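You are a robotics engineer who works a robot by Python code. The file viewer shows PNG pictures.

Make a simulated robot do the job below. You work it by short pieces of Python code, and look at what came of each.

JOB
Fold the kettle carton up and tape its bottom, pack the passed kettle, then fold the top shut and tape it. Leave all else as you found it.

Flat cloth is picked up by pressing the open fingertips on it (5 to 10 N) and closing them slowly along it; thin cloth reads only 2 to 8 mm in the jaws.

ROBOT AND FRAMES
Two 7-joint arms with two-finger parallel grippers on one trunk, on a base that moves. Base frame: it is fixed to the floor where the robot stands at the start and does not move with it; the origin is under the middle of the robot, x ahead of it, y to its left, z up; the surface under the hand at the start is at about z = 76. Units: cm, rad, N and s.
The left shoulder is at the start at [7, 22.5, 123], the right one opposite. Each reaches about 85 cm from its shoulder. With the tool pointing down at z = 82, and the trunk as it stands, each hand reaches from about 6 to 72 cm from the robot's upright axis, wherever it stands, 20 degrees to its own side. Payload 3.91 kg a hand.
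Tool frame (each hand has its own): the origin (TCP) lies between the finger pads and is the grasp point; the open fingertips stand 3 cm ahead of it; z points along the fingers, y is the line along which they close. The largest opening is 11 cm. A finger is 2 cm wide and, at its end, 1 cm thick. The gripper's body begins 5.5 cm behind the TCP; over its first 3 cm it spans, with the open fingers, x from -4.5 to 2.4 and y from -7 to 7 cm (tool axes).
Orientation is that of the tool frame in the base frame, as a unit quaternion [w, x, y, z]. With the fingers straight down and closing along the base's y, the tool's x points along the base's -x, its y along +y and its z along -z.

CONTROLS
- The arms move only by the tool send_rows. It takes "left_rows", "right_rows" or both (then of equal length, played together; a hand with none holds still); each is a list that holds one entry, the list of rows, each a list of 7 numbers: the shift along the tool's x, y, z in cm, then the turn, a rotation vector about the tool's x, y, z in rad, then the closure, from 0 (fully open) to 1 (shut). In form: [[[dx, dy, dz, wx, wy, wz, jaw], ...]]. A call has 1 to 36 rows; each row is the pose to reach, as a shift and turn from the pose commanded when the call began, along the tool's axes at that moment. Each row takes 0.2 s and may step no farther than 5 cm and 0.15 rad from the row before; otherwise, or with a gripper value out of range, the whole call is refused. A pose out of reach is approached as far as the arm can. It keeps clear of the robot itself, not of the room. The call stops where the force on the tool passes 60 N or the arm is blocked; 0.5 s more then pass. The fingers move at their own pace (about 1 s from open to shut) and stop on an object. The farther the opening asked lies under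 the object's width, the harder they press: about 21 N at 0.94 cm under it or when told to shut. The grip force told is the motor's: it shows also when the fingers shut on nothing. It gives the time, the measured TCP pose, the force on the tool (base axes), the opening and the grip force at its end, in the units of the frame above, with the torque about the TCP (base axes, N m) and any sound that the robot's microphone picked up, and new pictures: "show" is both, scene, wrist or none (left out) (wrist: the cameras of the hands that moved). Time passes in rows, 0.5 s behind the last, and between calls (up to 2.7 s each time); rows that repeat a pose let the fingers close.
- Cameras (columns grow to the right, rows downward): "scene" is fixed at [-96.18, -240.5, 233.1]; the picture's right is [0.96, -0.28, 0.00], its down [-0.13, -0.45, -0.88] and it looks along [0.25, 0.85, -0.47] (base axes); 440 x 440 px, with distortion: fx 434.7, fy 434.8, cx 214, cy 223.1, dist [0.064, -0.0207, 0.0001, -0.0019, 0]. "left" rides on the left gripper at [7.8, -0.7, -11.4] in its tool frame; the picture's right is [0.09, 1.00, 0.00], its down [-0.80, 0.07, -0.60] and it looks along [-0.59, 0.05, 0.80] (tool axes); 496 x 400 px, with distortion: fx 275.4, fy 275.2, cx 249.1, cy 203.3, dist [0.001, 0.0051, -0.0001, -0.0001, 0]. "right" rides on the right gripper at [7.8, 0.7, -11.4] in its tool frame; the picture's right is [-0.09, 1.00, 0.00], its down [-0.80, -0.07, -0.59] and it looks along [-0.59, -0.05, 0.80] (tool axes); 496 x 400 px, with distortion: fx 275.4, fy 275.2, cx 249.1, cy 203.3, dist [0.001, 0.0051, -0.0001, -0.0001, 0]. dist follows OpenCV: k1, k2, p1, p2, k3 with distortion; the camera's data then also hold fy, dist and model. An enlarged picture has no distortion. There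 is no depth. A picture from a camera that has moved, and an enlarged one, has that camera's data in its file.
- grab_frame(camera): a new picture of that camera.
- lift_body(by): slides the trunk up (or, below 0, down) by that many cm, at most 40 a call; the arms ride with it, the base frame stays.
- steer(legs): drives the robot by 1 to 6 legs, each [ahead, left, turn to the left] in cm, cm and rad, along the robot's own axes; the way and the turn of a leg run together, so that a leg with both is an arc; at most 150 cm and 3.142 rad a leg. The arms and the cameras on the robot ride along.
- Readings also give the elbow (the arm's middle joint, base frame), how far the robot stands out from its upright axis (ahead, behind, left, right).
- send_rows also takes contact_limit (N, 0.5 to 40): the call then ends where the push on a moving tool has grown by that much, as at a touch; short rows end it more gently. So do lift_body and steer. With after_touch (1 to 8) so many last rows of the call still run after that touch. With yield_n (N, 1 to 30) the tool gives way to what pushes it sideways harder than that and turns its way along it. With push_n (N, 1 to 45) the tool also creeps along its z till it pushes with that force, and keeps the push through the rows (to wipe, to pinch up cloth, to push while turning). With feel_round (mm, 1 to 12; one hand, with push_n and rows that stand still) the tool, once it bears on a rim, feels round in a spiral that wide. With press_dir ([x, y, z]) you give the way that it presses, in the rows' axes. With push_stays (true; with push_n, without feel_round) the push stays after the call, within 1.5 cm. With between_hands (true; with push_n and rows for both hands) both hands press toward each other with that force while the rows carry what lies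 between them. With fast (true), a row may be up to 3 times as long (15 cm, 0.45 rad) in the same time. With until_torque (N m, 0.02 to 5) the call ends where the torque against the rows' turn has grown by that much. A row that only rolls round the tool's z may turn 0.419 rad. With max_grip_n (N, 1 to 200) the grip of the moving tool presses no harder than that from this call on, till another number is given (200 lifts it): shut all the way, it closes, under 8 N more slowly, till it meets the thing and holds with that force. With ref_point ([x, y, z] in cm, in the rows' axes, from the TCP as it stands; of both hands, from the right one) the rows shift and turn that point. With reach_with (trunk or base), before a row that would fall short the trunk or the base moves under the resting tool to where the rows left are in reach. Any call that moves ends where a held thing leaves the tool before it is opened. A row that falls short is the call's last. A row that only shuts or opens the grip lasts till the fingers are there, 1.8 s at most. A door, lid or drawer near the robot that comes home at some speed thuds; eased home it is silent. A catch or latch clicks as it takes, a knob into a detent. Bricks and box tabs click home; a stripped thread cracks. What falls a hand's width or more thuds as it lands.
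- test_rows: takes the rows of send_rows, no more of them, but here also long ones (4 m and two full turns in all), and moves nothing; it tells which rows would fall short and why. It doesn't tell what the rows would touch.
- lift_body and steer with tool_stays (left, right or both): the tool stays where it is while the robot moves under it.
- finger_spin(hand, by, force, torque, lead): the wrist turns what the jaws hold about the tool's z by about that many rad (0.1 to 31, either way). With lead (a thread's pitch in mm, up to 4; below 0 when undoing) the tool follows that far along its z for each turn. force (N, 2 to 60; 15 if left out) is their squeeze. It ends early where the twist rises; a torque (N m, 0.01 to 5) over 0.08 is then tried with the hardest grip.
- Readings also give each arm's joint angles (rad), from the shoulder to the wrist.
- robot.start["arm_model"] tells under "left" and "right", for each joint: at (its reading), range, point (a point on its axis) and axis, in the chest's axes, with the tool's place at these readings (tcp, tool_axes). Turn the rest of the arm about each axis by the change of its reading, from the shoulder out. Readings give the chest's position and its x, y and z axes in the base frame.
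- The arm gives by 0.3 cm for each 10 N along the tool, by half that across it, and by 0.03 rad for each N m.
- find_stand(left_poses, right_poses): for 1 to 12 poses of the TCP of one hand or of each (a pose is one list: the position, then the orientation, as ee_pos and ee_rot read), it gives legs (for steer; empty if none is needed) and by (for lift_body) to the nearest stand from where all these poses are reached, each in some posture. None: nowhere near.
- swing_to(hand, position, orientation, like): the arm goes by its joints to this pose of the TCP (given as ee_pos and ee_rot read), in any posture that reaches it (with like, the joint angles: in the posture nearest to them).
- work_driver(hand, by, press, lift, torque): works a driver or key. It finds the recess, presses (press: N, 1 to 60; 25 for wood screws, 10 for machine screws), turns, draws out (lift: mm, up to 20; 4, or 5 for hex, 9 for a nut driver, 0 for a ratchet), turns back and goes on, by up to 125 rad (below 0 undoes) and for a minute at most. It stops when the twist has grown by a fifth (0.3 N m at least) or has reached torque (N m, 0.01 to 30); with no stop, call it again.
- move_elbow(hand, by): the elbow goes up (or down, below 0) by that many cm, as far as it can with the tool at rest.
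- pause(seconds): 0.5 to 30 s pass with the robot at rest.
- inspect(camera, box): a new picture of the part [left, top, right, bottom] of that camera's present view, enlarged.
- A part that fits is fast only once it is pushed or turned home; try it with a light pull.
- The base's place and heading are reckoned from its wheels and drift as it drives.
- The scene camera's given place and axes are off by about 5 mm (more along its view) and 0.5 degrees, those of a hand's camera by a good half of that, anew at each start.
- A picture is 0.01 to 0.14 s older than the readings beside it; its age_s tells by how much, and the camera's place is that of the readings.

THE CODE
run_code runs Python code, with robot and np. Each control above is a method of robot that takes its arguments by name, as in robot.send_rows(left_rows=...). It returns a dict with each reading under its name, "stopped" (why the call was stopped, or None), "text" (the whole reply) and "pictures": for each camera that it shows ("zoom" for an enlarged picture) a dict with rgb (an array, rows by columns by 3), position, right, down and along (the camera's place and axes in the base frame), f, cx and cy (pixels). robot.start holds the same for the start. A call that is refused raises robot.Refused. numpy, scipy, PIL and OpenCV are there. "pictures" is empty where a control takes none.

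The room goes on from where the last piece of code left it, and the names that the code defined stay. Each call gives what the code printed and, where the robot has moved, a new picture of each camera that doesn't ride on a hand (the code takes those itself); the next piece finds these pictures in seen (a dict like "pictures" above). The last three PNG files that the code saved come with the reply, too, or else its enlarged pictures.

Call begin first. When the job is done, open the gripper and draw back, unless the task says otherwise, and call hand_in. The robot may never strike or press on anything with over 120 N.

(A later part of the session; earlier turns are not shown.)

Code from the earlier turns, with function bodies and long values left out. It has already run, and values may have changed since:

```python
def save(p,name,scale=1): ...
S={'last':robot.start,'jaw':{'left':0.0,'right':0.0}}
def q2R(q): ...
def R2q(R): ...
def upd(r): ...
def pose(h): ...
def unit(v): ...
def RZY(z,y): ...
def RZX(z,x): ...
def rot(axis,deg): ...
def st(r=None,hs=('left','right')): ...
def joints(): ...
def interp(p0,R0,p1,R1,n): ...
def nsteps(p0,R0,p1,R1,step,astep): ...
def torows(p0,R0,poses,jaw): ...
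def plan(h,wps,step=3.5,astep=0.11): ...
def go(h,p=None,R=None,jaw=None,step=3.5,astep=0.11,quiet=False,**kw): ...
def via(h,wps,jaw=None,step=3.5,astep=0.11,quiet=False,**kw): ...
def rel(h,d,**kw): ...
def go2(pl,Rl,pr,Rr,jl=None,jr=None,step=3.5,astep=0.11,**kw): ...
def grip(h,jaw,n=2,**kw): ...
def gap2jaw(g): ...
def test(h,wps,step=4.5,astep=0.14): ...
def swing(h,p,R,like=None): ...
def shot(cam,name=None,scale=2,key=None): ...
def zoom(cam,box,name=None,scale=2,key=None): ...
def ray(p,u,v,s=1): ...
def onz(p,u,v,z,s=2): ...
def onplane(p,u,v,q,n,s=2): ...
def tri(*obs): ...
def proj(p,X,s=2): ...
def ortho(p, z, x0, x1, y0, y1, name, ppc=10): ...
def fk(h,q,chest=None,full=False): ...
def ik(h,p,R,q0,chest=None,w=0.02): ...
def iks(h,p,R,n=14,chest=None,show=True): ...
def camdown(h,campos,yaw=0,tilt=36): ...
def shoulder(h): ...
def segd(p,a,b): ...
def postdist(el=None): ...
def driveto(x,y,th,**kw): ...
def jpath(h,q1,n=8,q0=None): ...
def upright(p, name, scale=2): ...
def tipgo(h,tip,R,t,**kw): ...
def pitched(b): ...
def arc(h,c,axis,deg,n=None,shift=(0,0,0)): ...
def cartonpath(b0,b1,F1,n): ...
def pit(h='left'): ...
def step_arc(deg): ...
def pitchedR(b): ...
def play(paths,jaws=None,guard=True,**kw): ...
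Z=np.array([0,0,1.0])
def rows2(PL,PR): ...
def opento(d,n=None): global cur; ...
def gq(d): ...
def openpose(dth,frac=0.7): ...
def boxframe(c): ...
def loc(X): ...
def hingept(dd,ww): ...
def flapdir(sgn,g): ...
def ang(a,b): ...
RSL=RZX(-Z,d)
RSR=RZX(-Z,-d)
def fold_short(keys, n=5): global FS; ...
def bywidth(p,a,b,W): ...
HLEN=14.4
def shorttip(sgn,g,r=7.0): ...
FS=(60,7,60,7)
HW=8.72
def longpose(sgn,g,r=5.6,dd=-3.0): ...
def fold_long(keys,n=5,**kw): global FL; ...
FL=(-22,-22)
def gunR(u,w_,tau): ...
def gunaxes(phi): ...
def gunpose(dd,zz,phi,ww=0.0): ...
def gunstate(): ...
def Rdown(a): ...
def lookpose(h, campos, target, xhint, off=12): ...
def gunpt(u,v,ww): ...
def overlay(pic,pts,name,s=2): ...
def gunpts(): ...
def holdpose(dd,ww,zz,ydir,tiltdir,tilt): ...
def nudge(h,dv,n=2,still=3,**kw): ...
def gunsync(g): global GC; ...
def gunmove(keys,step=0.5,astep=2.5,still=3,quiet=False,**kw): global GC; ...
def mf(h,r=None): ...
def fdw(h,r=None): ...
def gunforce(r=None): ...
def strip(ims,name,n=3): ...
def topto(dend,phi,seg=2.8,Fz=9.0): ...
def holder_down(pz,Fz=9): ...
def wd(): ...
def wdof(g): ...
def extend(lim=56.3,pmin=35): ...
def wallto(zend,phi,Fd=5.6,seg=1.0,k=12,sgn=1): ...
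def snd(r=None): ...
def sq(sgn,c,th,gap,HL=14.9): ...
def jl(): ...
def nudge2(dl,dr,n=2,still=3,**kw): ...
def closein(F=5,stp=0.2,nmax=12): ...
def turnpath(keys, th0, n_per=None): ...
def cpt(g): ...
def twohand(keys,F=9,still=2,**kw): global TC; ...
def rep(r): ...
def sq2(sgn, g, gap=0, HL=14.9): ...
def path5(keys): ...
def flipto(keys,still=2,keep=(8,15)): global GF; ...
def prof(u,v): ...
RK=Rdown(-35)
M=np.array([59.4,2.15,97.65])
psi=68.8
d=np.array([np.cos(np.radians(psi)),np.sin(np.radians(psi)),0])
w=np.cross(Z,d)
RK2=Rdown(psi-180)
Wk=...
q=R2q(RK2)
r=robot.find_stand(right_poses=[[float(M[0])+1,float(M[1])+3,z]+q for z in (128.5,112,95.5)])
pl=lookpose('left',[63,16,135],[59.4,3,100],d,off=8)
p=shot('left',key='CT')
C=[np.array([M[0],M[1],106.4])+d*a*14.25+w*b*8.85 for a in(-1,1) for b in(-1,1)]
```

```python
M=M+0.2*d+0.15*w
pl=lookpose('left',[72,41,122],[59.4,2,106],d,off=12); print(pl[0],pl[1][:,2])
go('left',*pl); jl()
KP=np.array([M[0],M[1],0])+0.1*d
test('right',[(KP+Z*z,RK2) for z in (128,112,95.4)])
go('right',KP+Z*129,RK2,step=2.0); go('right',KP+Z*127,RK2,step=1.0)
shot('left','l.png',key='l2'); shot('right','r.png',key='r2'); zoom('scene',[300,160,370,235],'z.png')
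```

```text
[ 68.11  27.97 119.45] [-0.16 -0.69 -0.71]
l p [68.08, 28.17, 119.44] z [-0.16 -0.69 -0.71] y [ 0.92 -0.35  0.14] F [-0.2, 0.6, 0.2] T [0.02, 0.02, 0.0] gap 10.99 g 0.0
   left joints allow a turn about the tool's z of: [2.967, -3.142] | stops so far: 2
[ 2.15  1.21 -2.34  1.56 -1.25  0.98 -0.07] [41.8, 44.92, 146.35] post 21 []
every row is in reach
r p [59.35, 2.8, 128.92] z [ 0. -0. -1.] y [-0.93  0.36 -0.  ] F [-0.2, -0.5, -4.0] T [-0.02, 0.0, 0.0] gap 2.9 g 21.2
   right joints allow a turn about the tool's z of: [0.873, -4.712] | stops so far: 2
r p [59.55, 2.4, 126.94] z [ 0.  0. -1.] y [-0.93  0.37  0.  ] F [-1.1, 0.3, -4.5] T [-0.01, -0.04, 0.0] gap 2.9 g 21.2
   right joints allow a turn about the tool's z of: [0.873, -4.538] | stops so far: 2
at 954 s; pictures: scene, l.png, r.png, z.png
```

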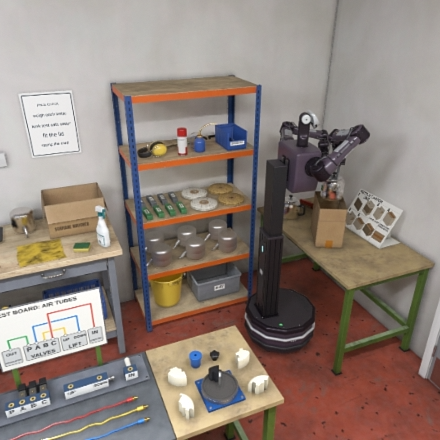

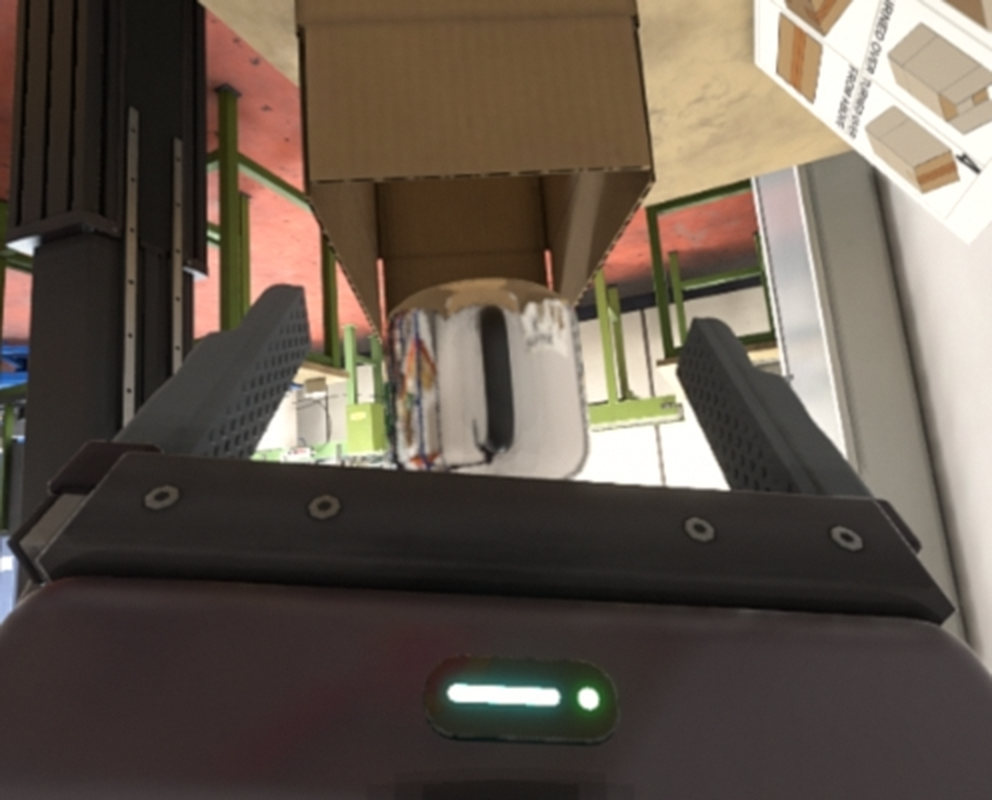

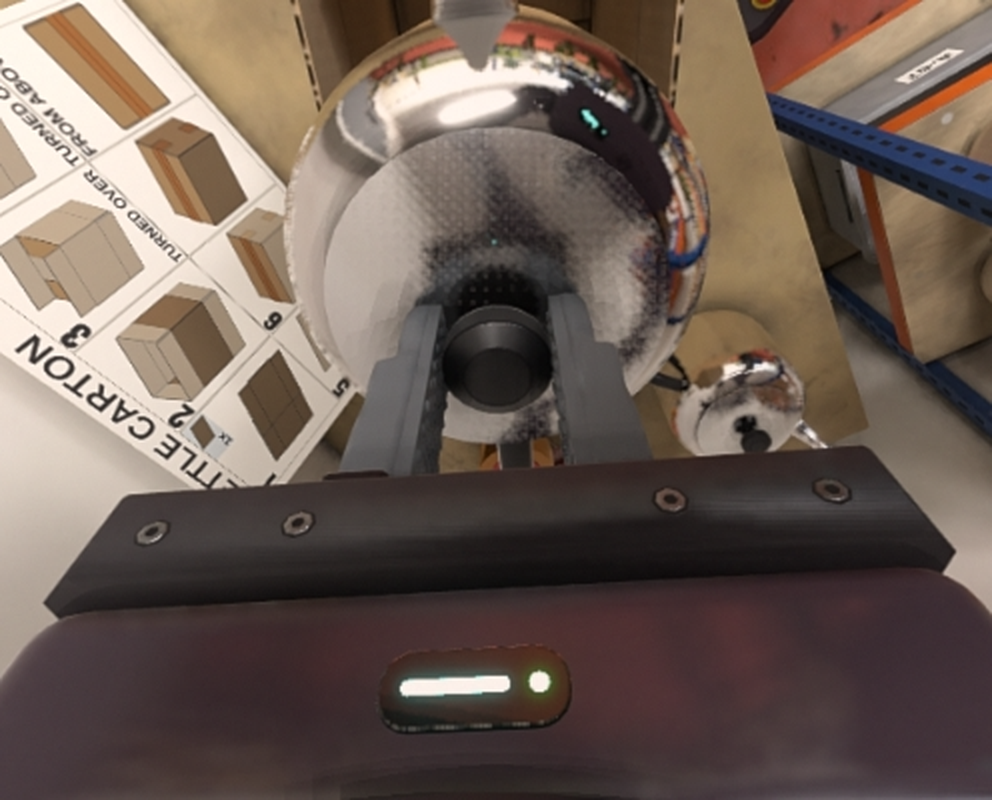

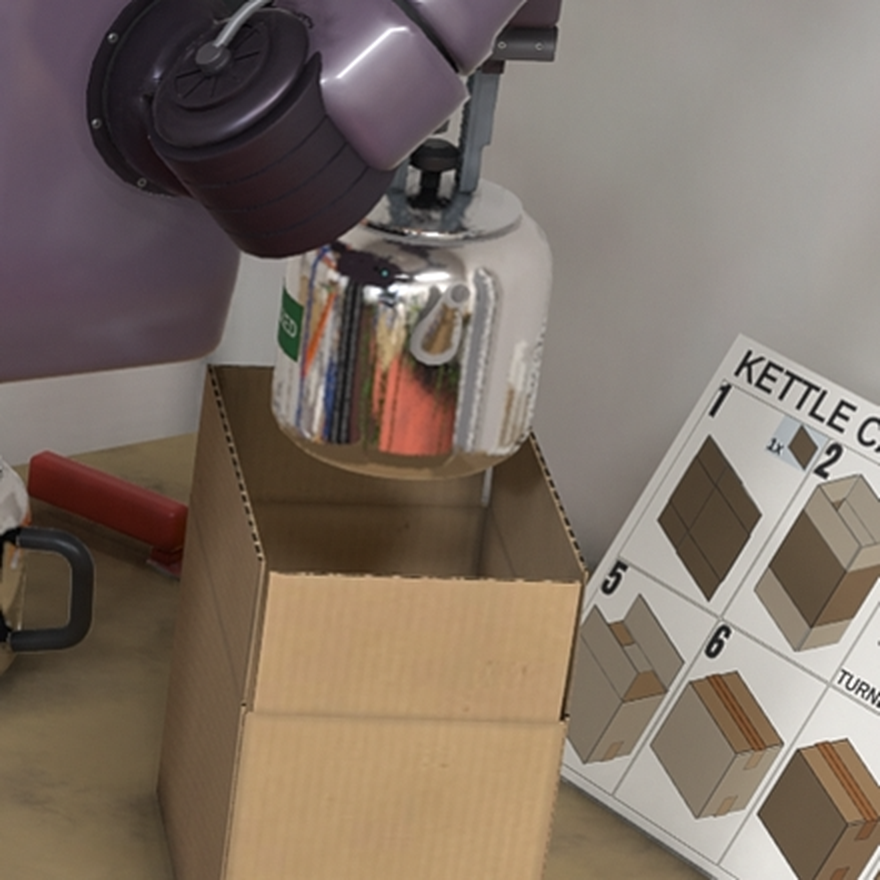

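```python
ims=[]
for z in (119,113):
    r=go('right',KP+Z*z,RK2,step=0.7,contact_limit=4); print(loc(pose('right')[0]))
    if r['stopped']: break
p=shot('left','l.png',key='l2'); shot('right','r.png',key='r2'); s=zoom('scene',[310,180,355,225],'z.png')
```

```text
r p [59.24, 2.36, 118.97] z [-0.  0. -1.] y [-0.93  0.37  0.  ] F [-0.1, 0.4, -5.2] T [-0.02, 0.0, 0.0] gap 2.9 g 21.4
   right joints allow a turn about the tool's z of: [0.873, -2.793] | stops so far: 2
[ -0.06   0.08 118.97]
r p [59.3, 2.39, 113.01] z [-0.  0. -1.] y [-0.93  0.36  0.  ] F [0.2, 0.2, -4.9] T [-0.04, 0.01, -0.01] gap 2.9 g 21.0
   right joints allow a turn about the tool's z of: [0.873, -1.92] | stops so far: 2
[ -0.01   0.03 113.01]
at 961 s; pictures: scene, l.png, r.png, z.png
```

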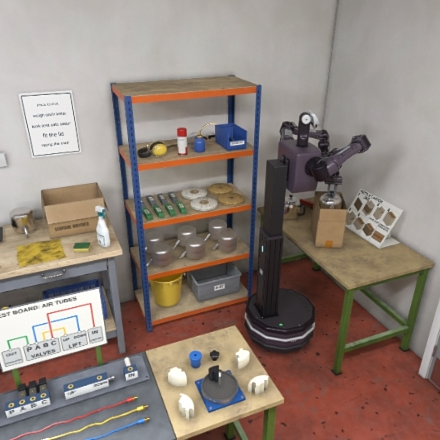

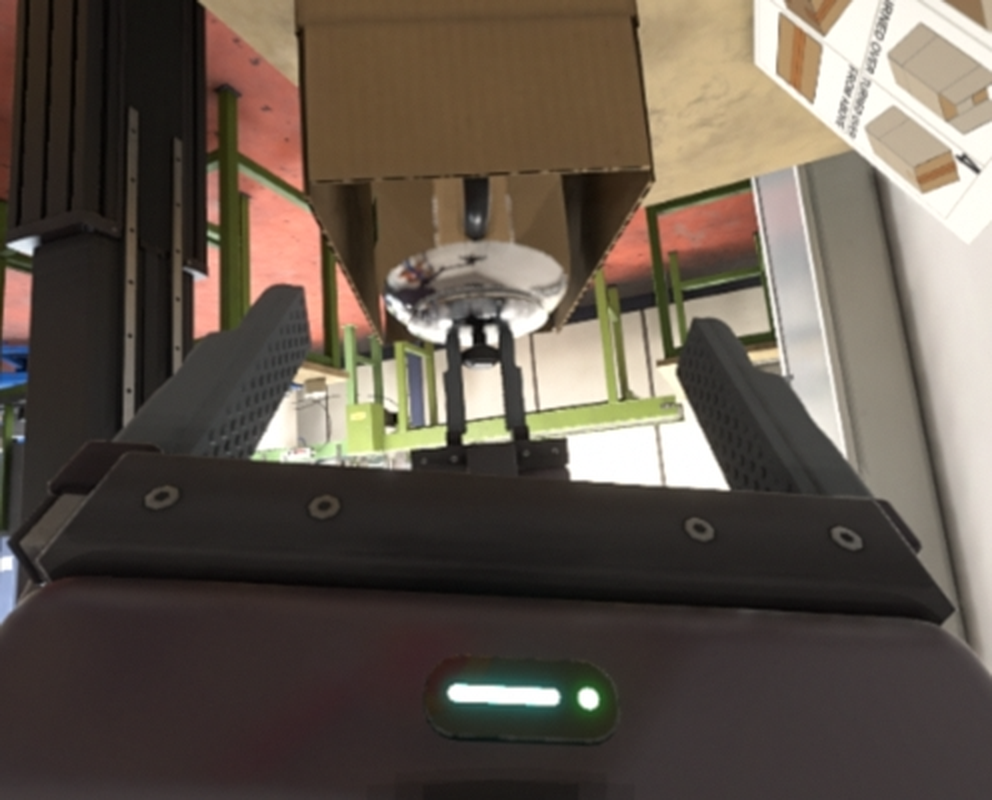

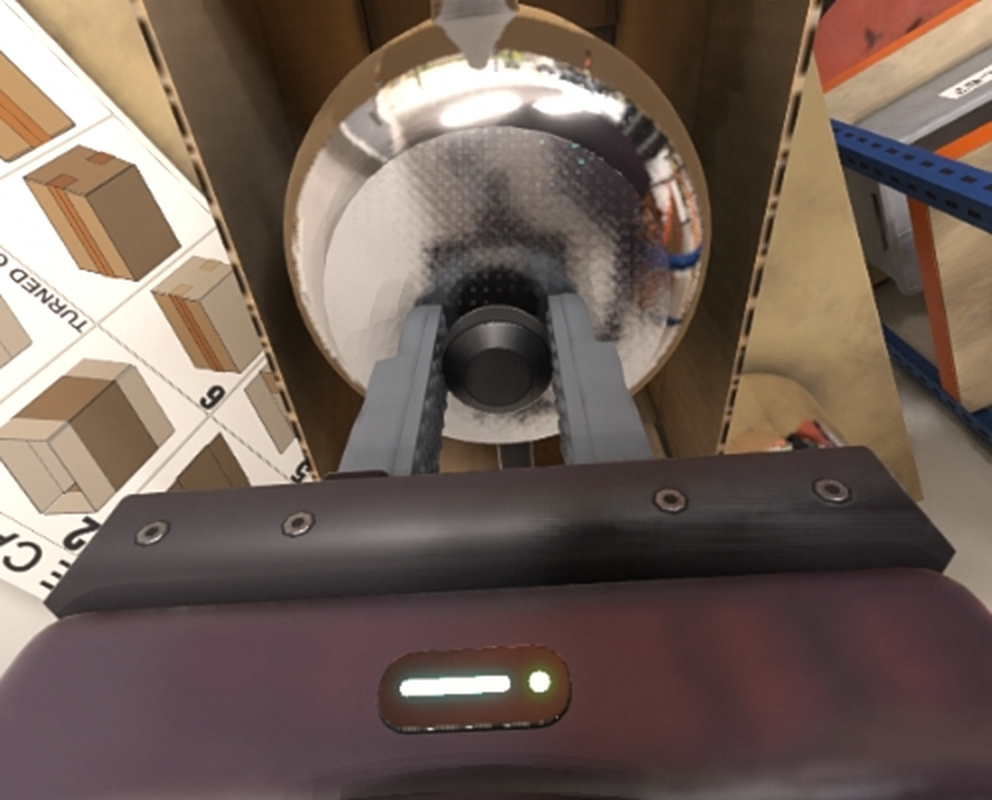

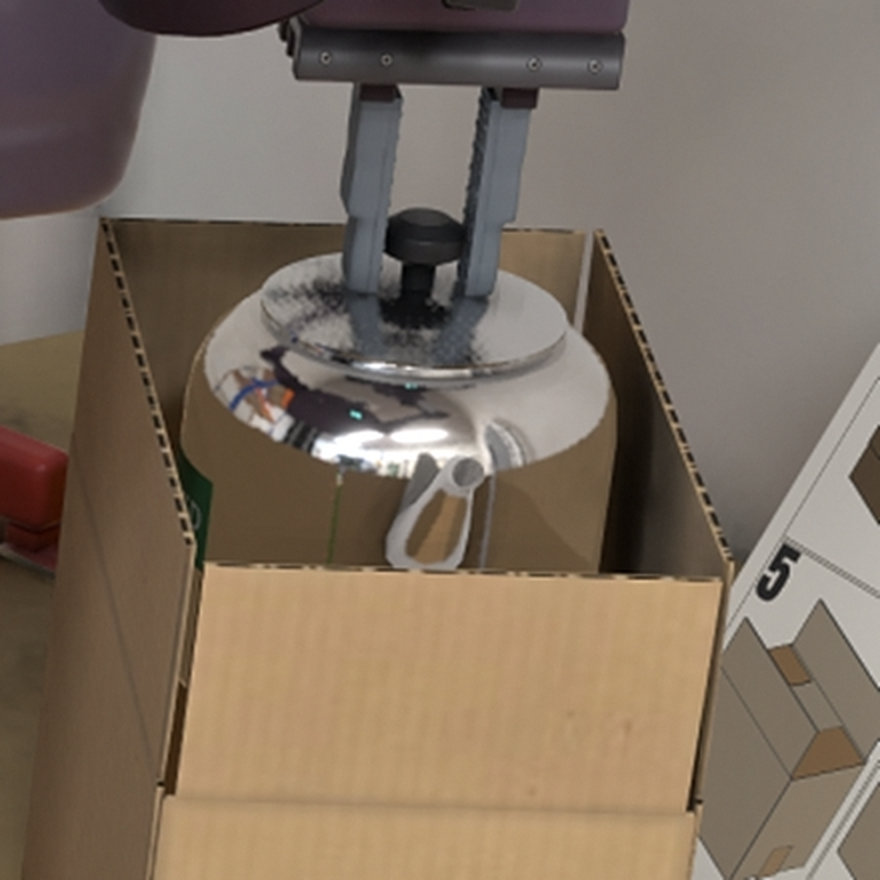

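```python
for z in (108,101,97):
    r=go('right',KP+Z*z,RK2,step=0.7,contact_limit=4); print(loc(pose('right')[0]))
    if r['stopped'] or 'out of reach' in r['text']: break
else:
    for k in range(10):
        r=nudge('right',[0,0,-0.25]); print(pose('right')[0][2],mf('right'),r['right_torque'],snd())
        if mf('right')[2]>-0.8: break
shot('right','r.png',key='r2'); s=zoom('scene',[305,185,365,255],'z.png')
```

```text
r p [59.56, 2.58, 108.0] z [ 0.   -0.01 -1.  ] y [-0.93  0.36 -0.  ] F [0.4, -0.8, -5.3] T [-0.03, 0.0, -0.01] gap 2.9 g 20.7
   right joints allow a turn about the tool's z of: [0.873, -1.396] | stops so far: 2
[  0.26  -0.14 108.  ]
r p [59.31, 2.51, 101.13] z [ 0. -0. -1.] y [-0.93  0.36 -0.  ] F [-1.0, 0.9, -4.5] T [-0.03, 0.01, -0.02] gap 2.9 g 21.2
   right joints allow a turn about the tool's z of: [1.047, -1.396] | stops so far: 2
[  0.1    0.06 101.13]
r p [59.29, 2.49, 96.98] z [ 0. -0. -1.] y [-0.93  0.36 -0.  ] F [0.6, 0.1, -4.4] T [-0.03, 0.01, 0.0] gap 2.9 g 20.7
   right joints allow a turn about the tool's z of: [1.222, -1.396] | stops so far: 2
[ 0.08  0.08 96.98]
96.69 [ 0.12 -0.09 -5.01] [-0.05, 0.05, 0.0] []
96.51 [ 0.02 -0.16 -4.88] [-0.01, 0.03, -0.01] []
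96.16 [ 0.05 -0.29 -4.77] [-0.1, 0.06, -0.01] []
96.07 [ 0.04 -0.37 -4.5 ] [-0.06, 0.02, 0.01] []
95.63 [ 0.21 -0.07 -2.69] [-0.08, -0.04, 0.01] []
95.6 [-1.08 -2.17  4.94] [-0.01, 0.05, -0.01] []
at 976 s; pictures: scene, r.png, z.png
```

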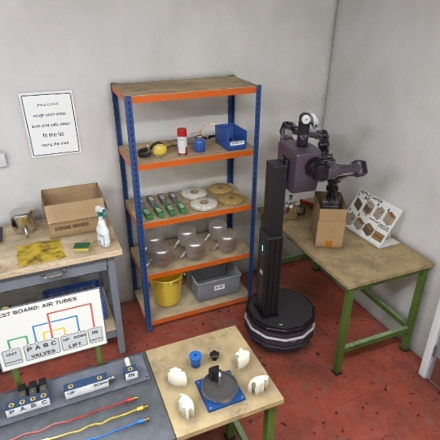

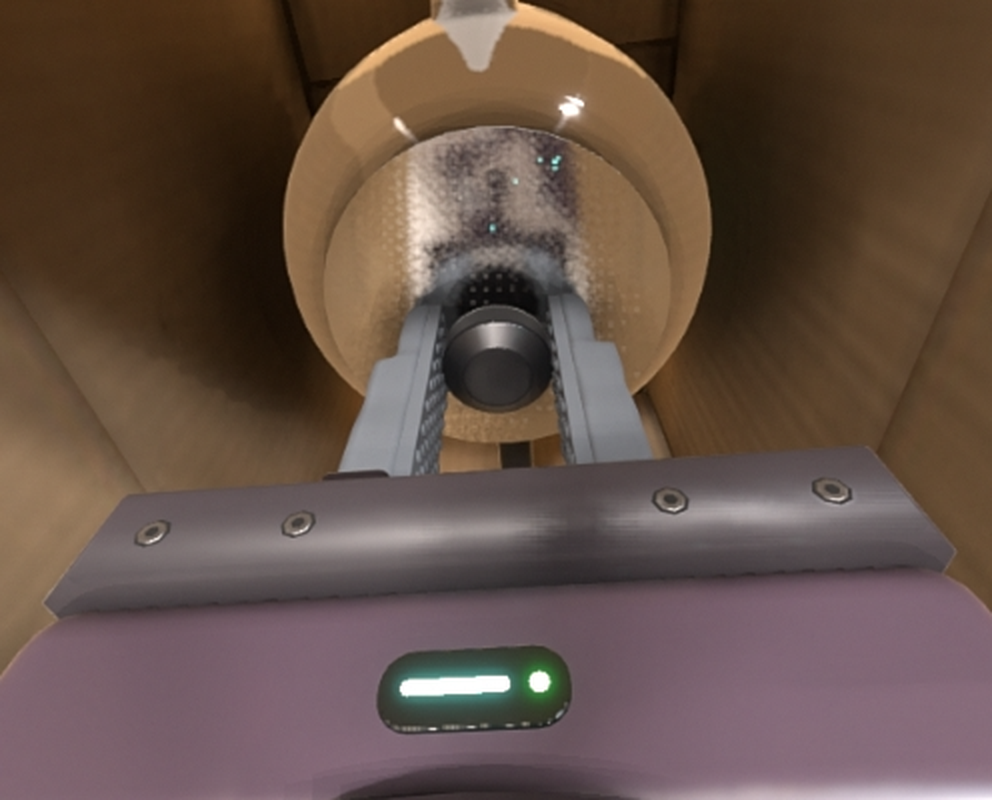

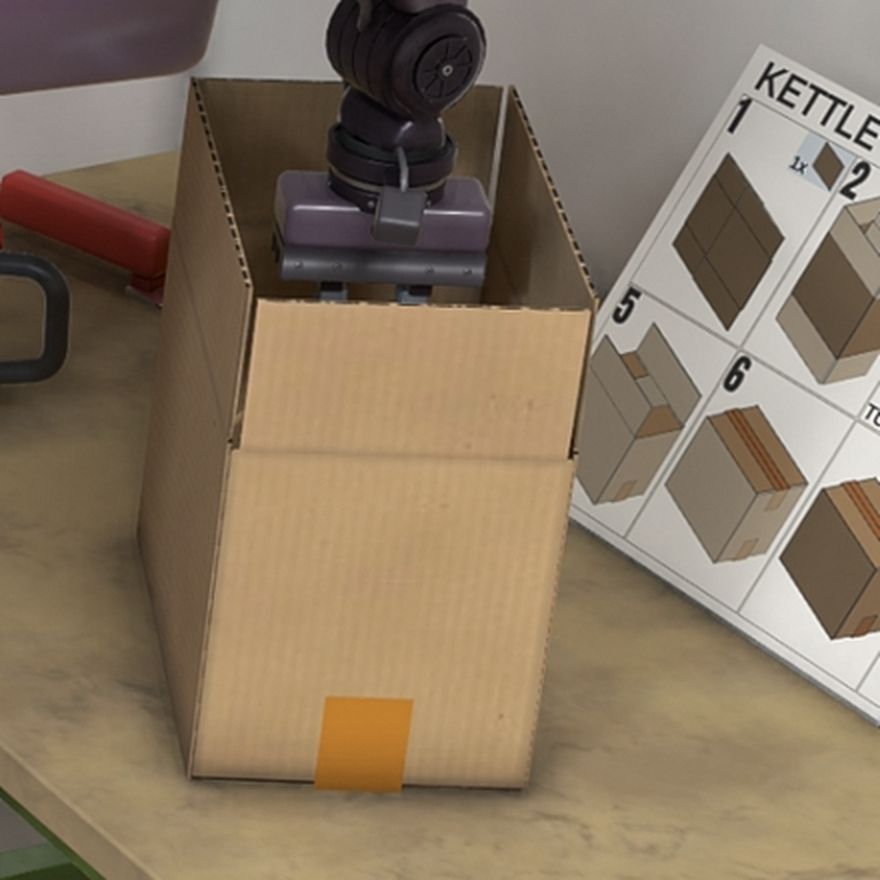

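```python
nudge('right',[0,0,0.12]); print(mf('right'))
grip('right',gap2jaw(5.2),n=4); print(snd())
go('right',KP+Z*100,RK2,step=1,quiet=True); go('right',KP+Z*118,RK2,step=2.5)
pr=lookpose('right',[58.4,-2,136],[59.4,2,100],-d,off=4); print(pr[0]); test('right',[pr])
go('right',*pr,jaw=0)
p=shot('right',key='r2'); C=[np.array([M[0],M[1],106.4])+d*a*14.25+w*b*8.85 for a in(-1,1) for b in(-1,1)]
overlay(p,C+[c-Z*k for c in C for k in (8.75,29.7)],'r.png')
print(RSL,RSR,FS,FL,HLEN,HW)
```

```text
[-1.1  -1.83  2.38]
r p [59.17, 2.41, 95.73] z [-0.  0. -1.] y [-0.93  0.36  0.  ] F [0.6, 0.4, 1.0] T [-0.02, -0.01, 0.01] gap 5.19 g 0.1
   right joints allow a turn about the tool's z of: [1.222, -1.745] | stops so far: 2
[]
r p [59.5, 2.48, 117.97] z [-0.  0. -1.] y [-0.93  0.36  0.  ] F [-0.7, 0.4, -0.6] T [-0.02, 0.0, -0.01] gap 5.19 g 0.2
   right joints allow a turn about the tool's z of: [0.873, -3.665] | stops so far: 2
[ 59.64  -0.2  122.34]
right hand would fall short: row 1 (row 1: the arm would meet the robot's body; short by 0.6 cm and 0.052 rad; no clear posture reaches the last pose from here; it does with the base 10.0 cm ahead and 0.0 to the left; it does with the tool turned by [0.087, 0.227, -0.122] rad about the base axes; with reach_with the robot looks for a place from which the rows are in reach)
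r p [59.63, 0.21, 121.75] z [-0.15 -0.36 -0.92] y [-0.93  0.36  0.01] F [0.1, -0.8, 0.5] T [0.0, -0.03, -0.01] gap 10.98 g 0.0
   right hand out of reach, approached as far as the arm can: row 5 (row 5: the arm would meet the robot's body; short by 0.5 cm and 0.052 rad) | right joints allow a turn about the tool's z of: [1.047, 0.0] | stops so far: 2
[[ 0.35  0.94 -0.  ]
 [ 0.94 -0.35 -0.  ]
 [ 0.    0.   -1.  ]] [[-0.35 -0.94 -0.  ]
 [-0.94  0.35 -0.  ]
 [ 0.    0.   -1.  ]] (110, 7, 110, 7) (25, 25) 14.4 8.72
at 984 s; pictures: scene, r.png
```

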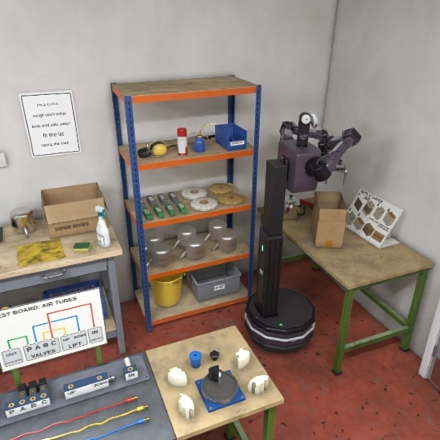

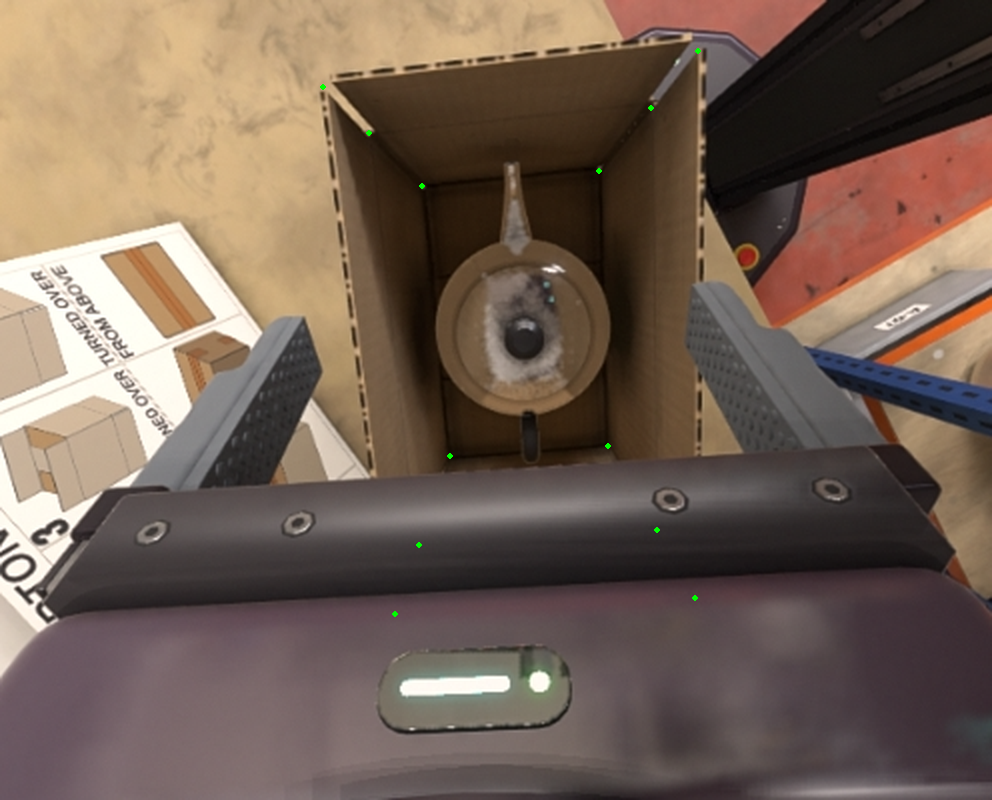

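```python
M[2]=97.5; HLEN=14.45; HW=8.85
RSL=RZX(-Z,d); RSR=RZX(-Z,-d)
ks=[(-8,13),(-8,7),(0,7),(45,7),(90,7),(133,7)]
print(robot.test_rows(**rows2([(shorttip(1,*k)+3*Z,RSL) for k in ks],[(shorttip(-1,*k)+3*Z,RSR) for k in ks]))['text'])
for g in (-10,0,45,90):
    for h,sg in(('left',1),('right',-1)):
        o=iks(h,*longpose(sg,g),n=8,show=False); print(g,h,[(np.round(q,2).tolist(),round(m,2),np.round(e).tolist(),round(postdist(e)) if h=='left' else 0) for q,m,e in o[:2]])
```

```text
every row is in reach
-10 left [([2.13, 0.02, -2.4, 2.43, -0.63, -0.12, -2.98], np.float64(0.02), [57.0, 17.0, 156.0], 29)]
-10 right [([1.73, 0.13, -2.06, 1.58, -1.1, 0.15, 0.25], np.float64(0.37), [61.0, -29.0, 145.0], 0), ([0.25, -0.12, -0.55, 1.7, 0.08, -1.97, -2.28], np.float64(0.03), [40.0, -22.0, 113.0], 0)]
0 left [([2.2, -0.05, -2.45, 2.4, -0.52, -0.07, -2.98], np.float64(0.02), [56.0, 15.0, 157.0], 29)]
0 right [([1.73, 0.12, -2.05, 1.63, -1.1, 0.14, 0.29], np.float64(0.37), [61.0, -29.0, 145.0], 0), ([0.22, -0.11, -0.58, 1.73, 0.09, -1.98, -2.26], np.float64(0.03), [39.0, -23.0, 113.0], 0)]
45 left [([1.34, 0.49, -1.81, 2.28, -1.41, -0.56, 2.98], np.float64(0.02), [58.0, 30.0, 134.0], 27), ([2.14, -0.1, -2.49, 2.35, -0.52, -0.28, -2.98], np.float64(0.02), [57.0, 14.0, 156.0], 30)]
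45 right [([1.66, 0.14, -2.03, 1.6, -1.07, 0.24, 0.27], np.float64(0.4), [61.0, -29.0, 143.0], 0)]
90 left [([1.26, 0.52, -1.91, 2.22, -1.24, -0.79, 2.83], np.float64(0.17), [57.0, 31.0, 132.0], 27), ([1.98, -0.15, -2.55, 2.27, -0.55, -0.51, -2.98], np.float64(0.02), [59.0, 12.0, 151.0], 30)]
90 right [([1.53, 0.14, -2.02, 1.49, -1.06, 0.28, 0.17], np.float64(0.4), [61.0, -29.0, 139.0], 0)]
at 984 s; pictures: scene
```

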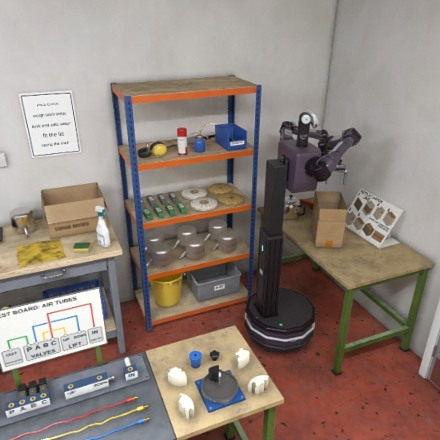

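```python
go2(shorttip(1,-8,14)+3*Z,RSL,shorttip(-1,-8,14)+3*Z,RSR,jl=gap2jaw(5),jr=gap2jaw(5)); jl()
FS=(-8,14,-8,14)
fold_short([(-8,7,-8,7),(0,7,0,7),(20,7,20,7),(45,7,45,7)])
shot('left','l.png'); shot('right','r.png'); zoom('scene',[305,185,365,255],'z.png')
```

```text
l p [65.5, 18.05, 114.69] z [ 0. -0. -1.] y [ 0.93 -0.36  0.  ] F [0.4, -0.2, 0.7] T [0.01, 0.03, -0.01] gap 5.02 g 0.0
r p [53.41, -13.21, 114.44] z [ 0. -0. -1.] y [-0.93  0.36 -0.  ] F [0.6, 0.1, 0.3] T [0.02, -0.02, 0.01] gap 4.99 g 0.1
   left joints allow a turn about the tool's z of: [3.84, -2.269] | right joints allow a turn about the tool's z of: [0.698, -5.411] | stops so far: 2
[ 2.08  0.92 -2.17  2.1  -1.26  0.16  0.74] [48.79, 40.14, 149.48] post 24 []
(-8, 7, -8, 7) L d,w,z [-0.24  0.34  0.5 ] R [ 0.05 -0.41 -0.4 ] None False
(0, 7, 0, 7) L d,w,z [ 0.43  0.27 -0.7 ] R [-0.8  -0.42  1.2 ] None False
(20, 7, 20, 7) L d,w,z [ 2.73 -0.12  2.2 ] R [-2.5  -0.75  2.  ] None False
(45, 7, 45, 7) L d,w,z [2.48 0.53 2.3 ] R [-2.42 -0.4   2.2 ] None False
at 998 s; pictures: scene, l.png, r.png, z.png
```

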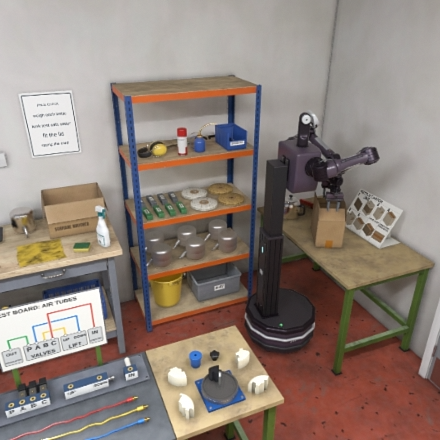

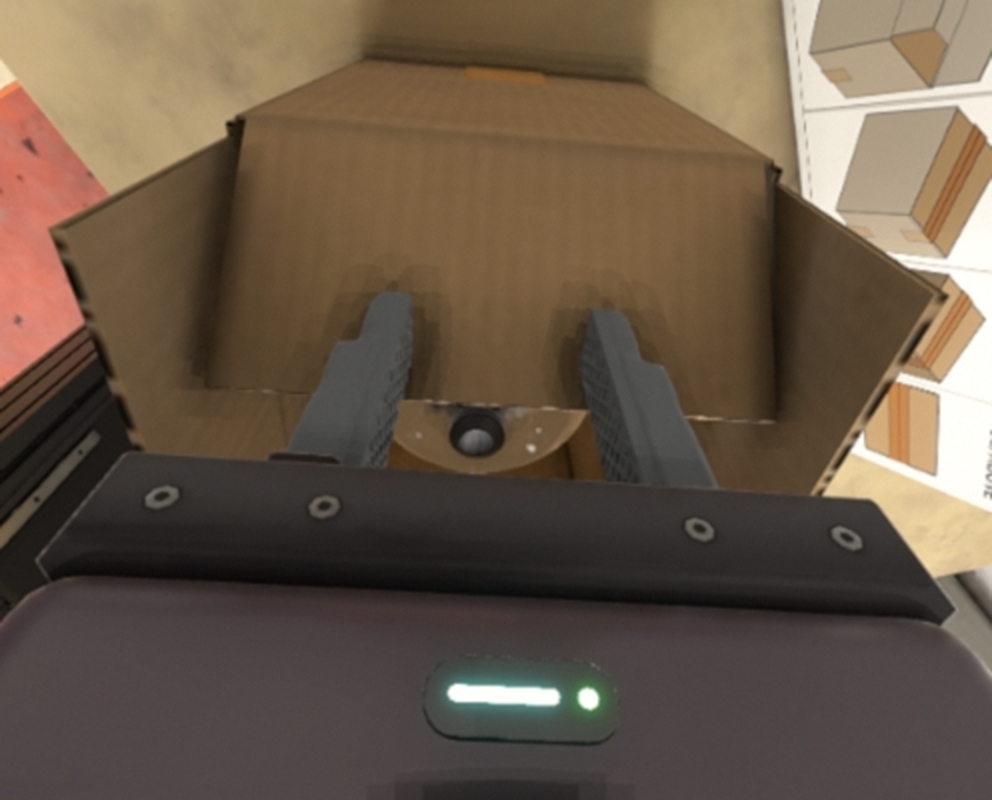

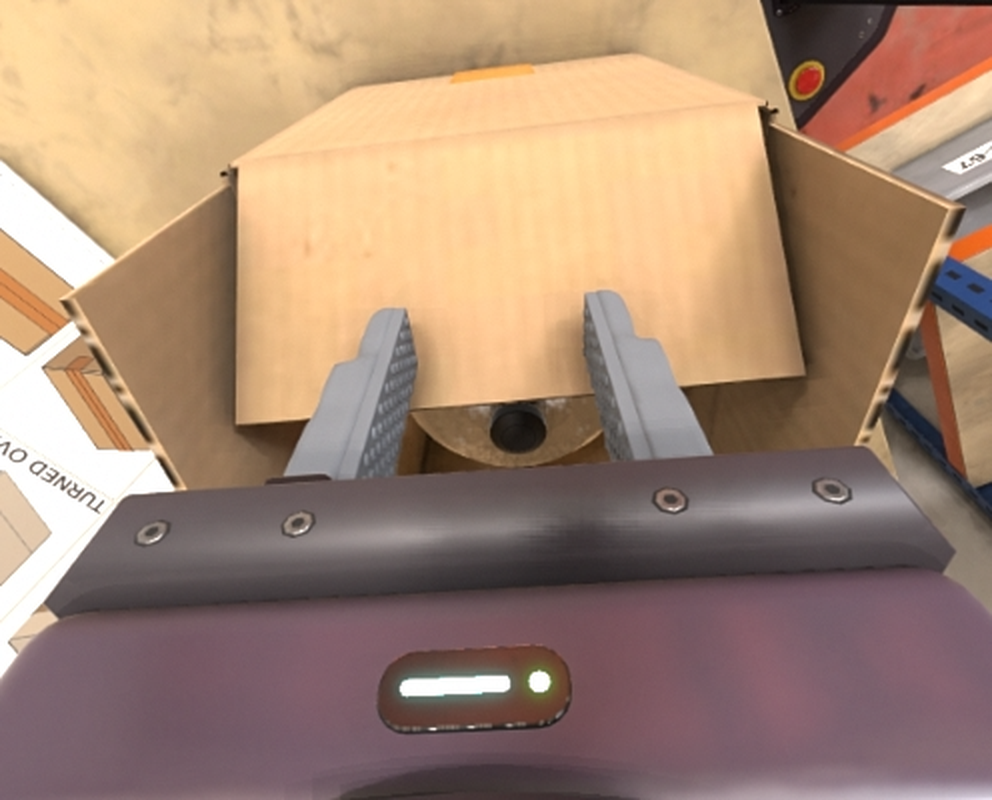

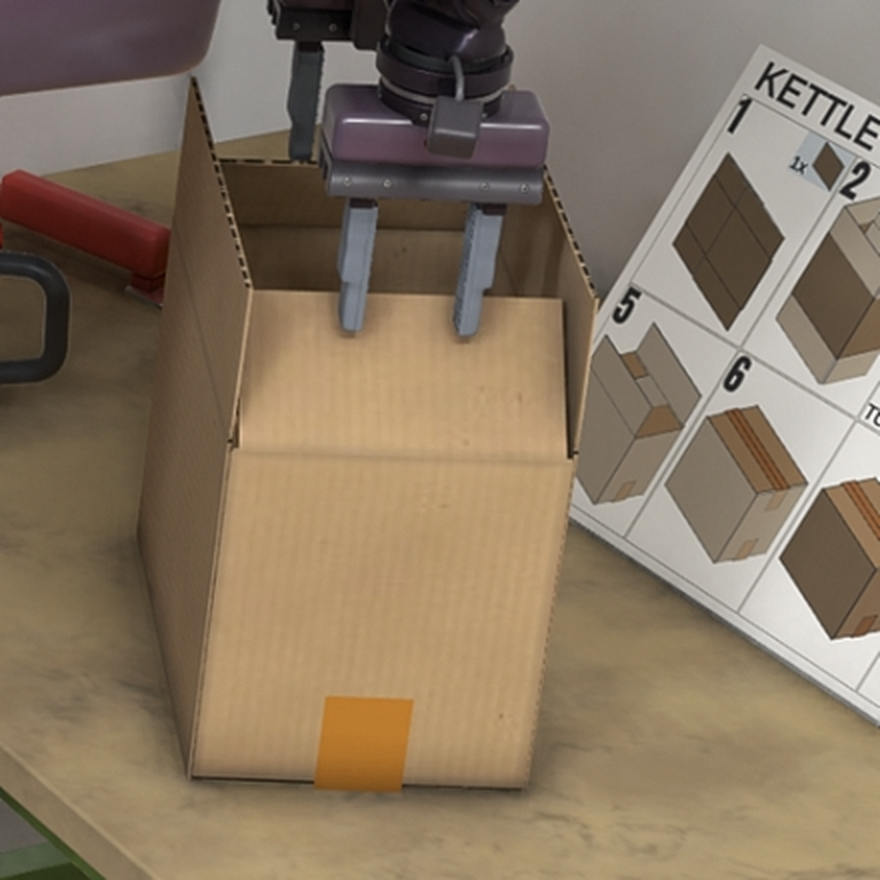

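```python
for g in (70,90,105,118,126,133):
    fold_short([(g,7,g,7)])
    fl,fr=mf('left'),mf('right')
    if max(np.linalg.norm(fl),np.linalg.norm(fr))>7.5 or S['last']['stopped']: print('force up'); break
shot('left','l.png'); shot('right','r.png')
upd(robot.pause(seconds=2))
fold_short([(110,7,110,7)])
r=go2(pose('left')[0]+Z*10,RSL,pose('right')[0]+Z*10,RSR,step=1.5)
zoom('scene',[305,185,365,255],'z.png')
```

```text
(70, 7, 70, 7) L d,w,z [0.09 0.04 3.3 ] R [-1.36  1.3   3.8 ] None False
(90, 7, 90, 7) L d,w,z [-0.8  -1.81  3.6 ] R [ 1.68 -0.74  3.9 ] None False
(105, 7, 105, 7) L d,w,z [1.38 0.32 4.  ] R [-1.72  0.84  3.6 ] None False
(118, 7, 118, 7) L d,w,z [ 0.29 -0.21  4.9 ] R [ 0.51 -1.31  4.2 ] None False
(126, 7, 126, 7) L d,w,z [ 0.36 -1.47  3.9 ] R [0.5  1.48 3.6 ] None False
(133, 7, 133, 7) L d,w,z [-1.1  -0.75  4.4 ] R [1.26 0.06 3.3 ] None False
(110, 7, 110, 7) L d,w,z [-0.42  0.26  1.1 ] R [ 0.64  0.57 -0.1 ] None False
l p [62.26, 10.13, 108.49] z [ 0.  0. -1.] y [ 0.93 -0.36  0.  ] F [-0.2, -0.5, -0.2] T [0.01, 0.01, 0.0] gap 4.99 g 0.0
r p [56.26, -5.17, 108.59] z [ 0. -0. -1.] y [-0.93  0.36 -0.  ] F [-0.4, -0.3, -0.1] T [-0.02, 0.0, -0.03] gap 4.99 g 0.1
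   left joints allow a turn about the tool's z of: [4.014, -2.094] | right joints allow a turn about the tool's z of: [0.873, -4.712] | stops so far: 2
at 1012 s; pictures: scene, l.png, r.png, z.png
```

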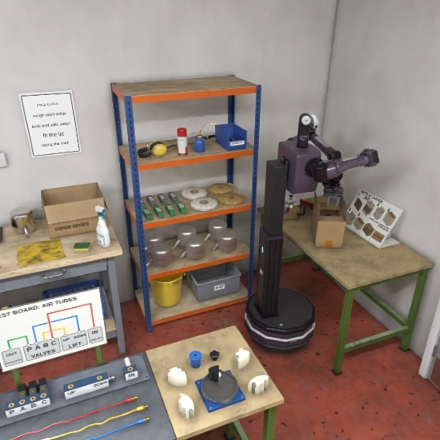

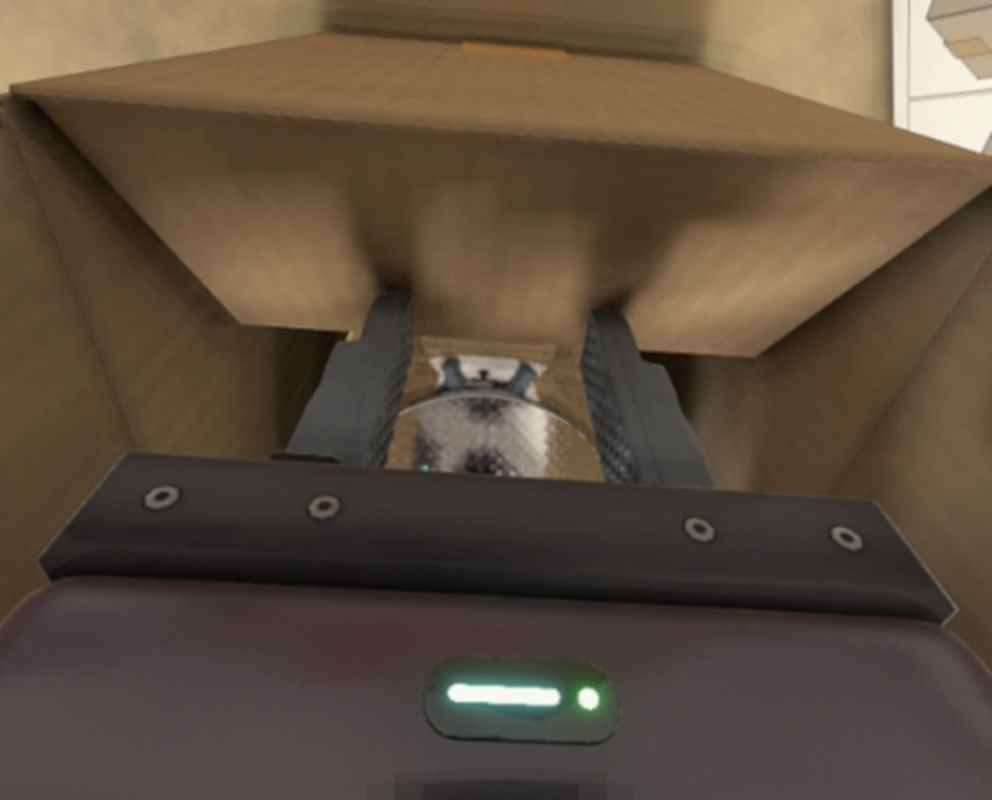

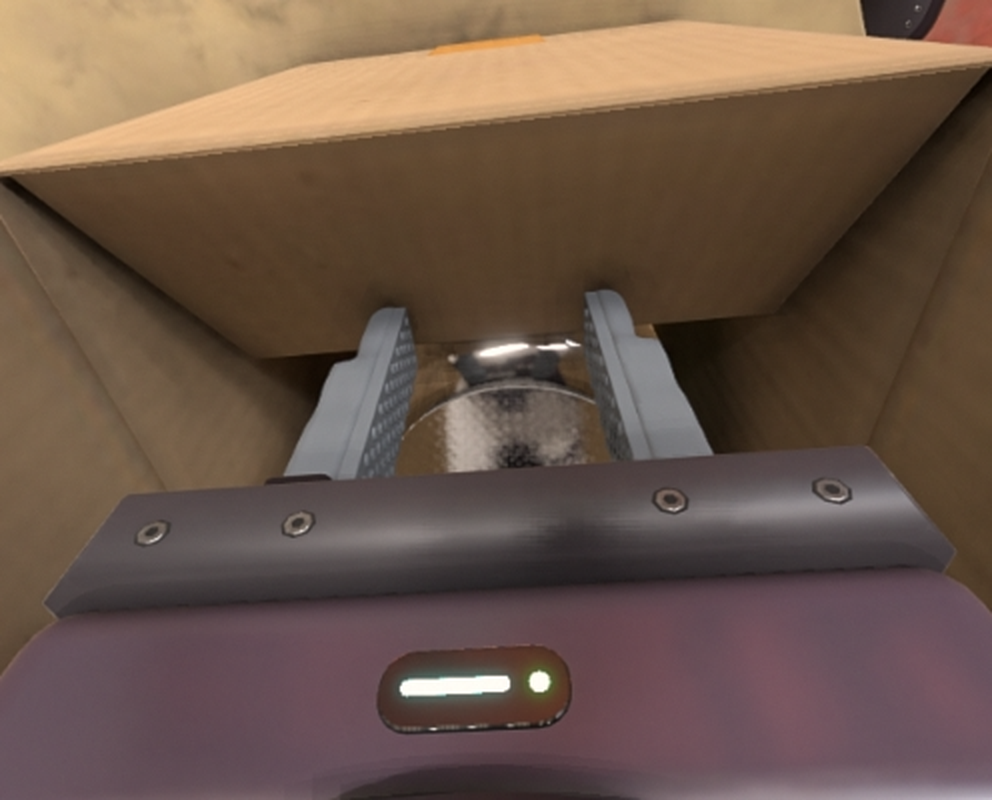

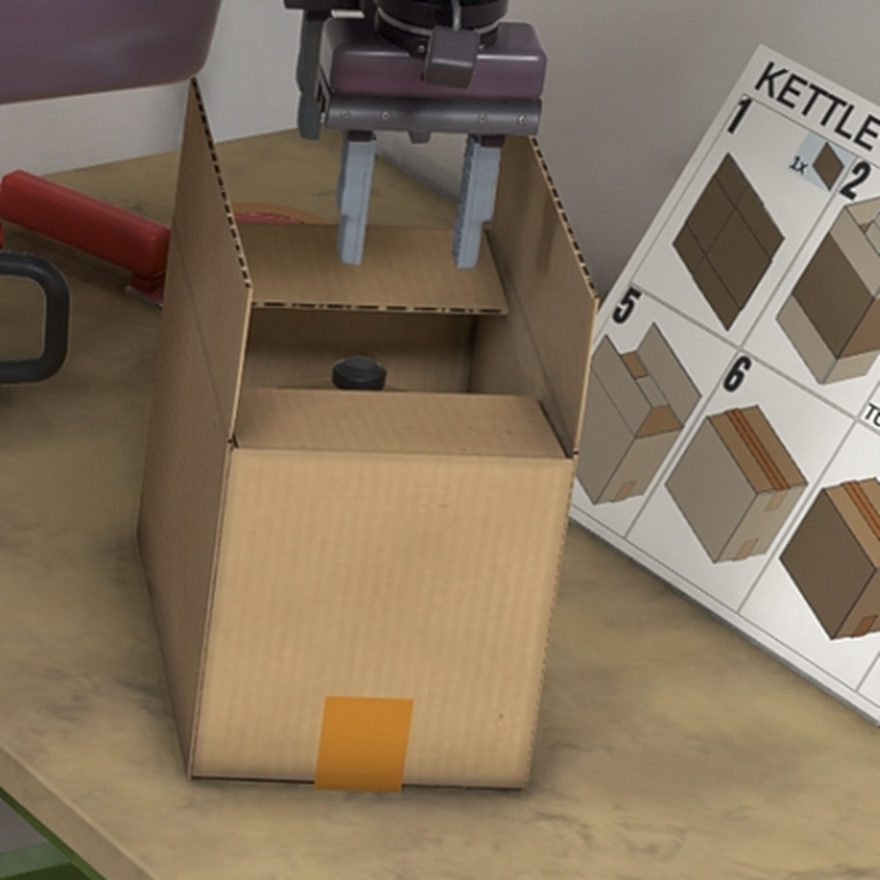

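```python
go2(np.array([M[0],M[1],116])+d*13,RSL,np.array([M[0],M[1],116])-d*13,RSR)
driveto(18,-14.2,0.11); jl()
pr=lookpose('right',[57.5,-8,131],[59.4,2,98],-d,off=10); print(pr[0])
go('left',[50,17,116],Rdown(115)); jl()
go('right',*pr,jaw=gap2jaw(7))
p=shot('right',key='r2'); C=[np.array([M[0],M[1],106.4])+d*a*14.25+w*b*8.95 for a in(-1,1) for b in(-1,1)]
overlay(p,C+[c-Z*k for c in C for k in (8.75,)],'r.png')
p=shot('left',key='l2'); overlay(p,C+[c-Z*k for c in C for k in (8.75,)],'l.png')
```

```text
l p [64.08, 14.52, 116.01] z [-0.01 -0.   -1.  ] y [ 0.93 -0.37 -0.  ] F [0.5, -0.8, -0.5] T [0.03, 0.02, -0.03] gap 4.99 g 0.1
r p [54.6, -9.94, 115.83] z [-0.  0. -1.] y [-0.93  0.36  0.  ] F [-0.3, -0.2, -0.2] T [-0.01, -0.04, -0.02] gap 4.99 g 0.1
   left joints allow a turn about the tool's z of: [3.84, -2.094] | right joints allow a turn about the tool's z of: [0.698, -5.411] | stops so far: 2
base [17.83, -14.71, 0.112] None post 20.7
[ 2.07  0.86 -2.07  2.15 -1.3   0.21  0.87] [38.5, 31.94, 149.57] post 21 []
[ 59.63  -2.51 118.49]
l p [49.99, 16.72, 115.95] z [-0.  0. -1.] y [0.91 0.42 0.  ] F [-0.1, 0.7, -0.3] T [0.05, 0.03, 0.01] gap 4.99 g 0.0
   left joints allow a turn about the tool's z of: [4.363, -1.571] | stops so far: 2
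[ 2.2   1.2  -2.18  2.31 -1.42  0.14  1.37] [29.82, 37.2, 146.76] post 13 []
r p [59.48, -2.59, 118.37] z [-0.11 -0.13 -0.99] y [-0.93  0.36  0.05] F [-0.5, -1.6, 0.5] T [0.05, 0.03, 0.0] gap 6.98 g 0.0
   right joints allow a turn about the tool's z of: [1.047, -1.745] | stops so far: 2
at 1021 s; pictures: scene, r.png, l.png
```

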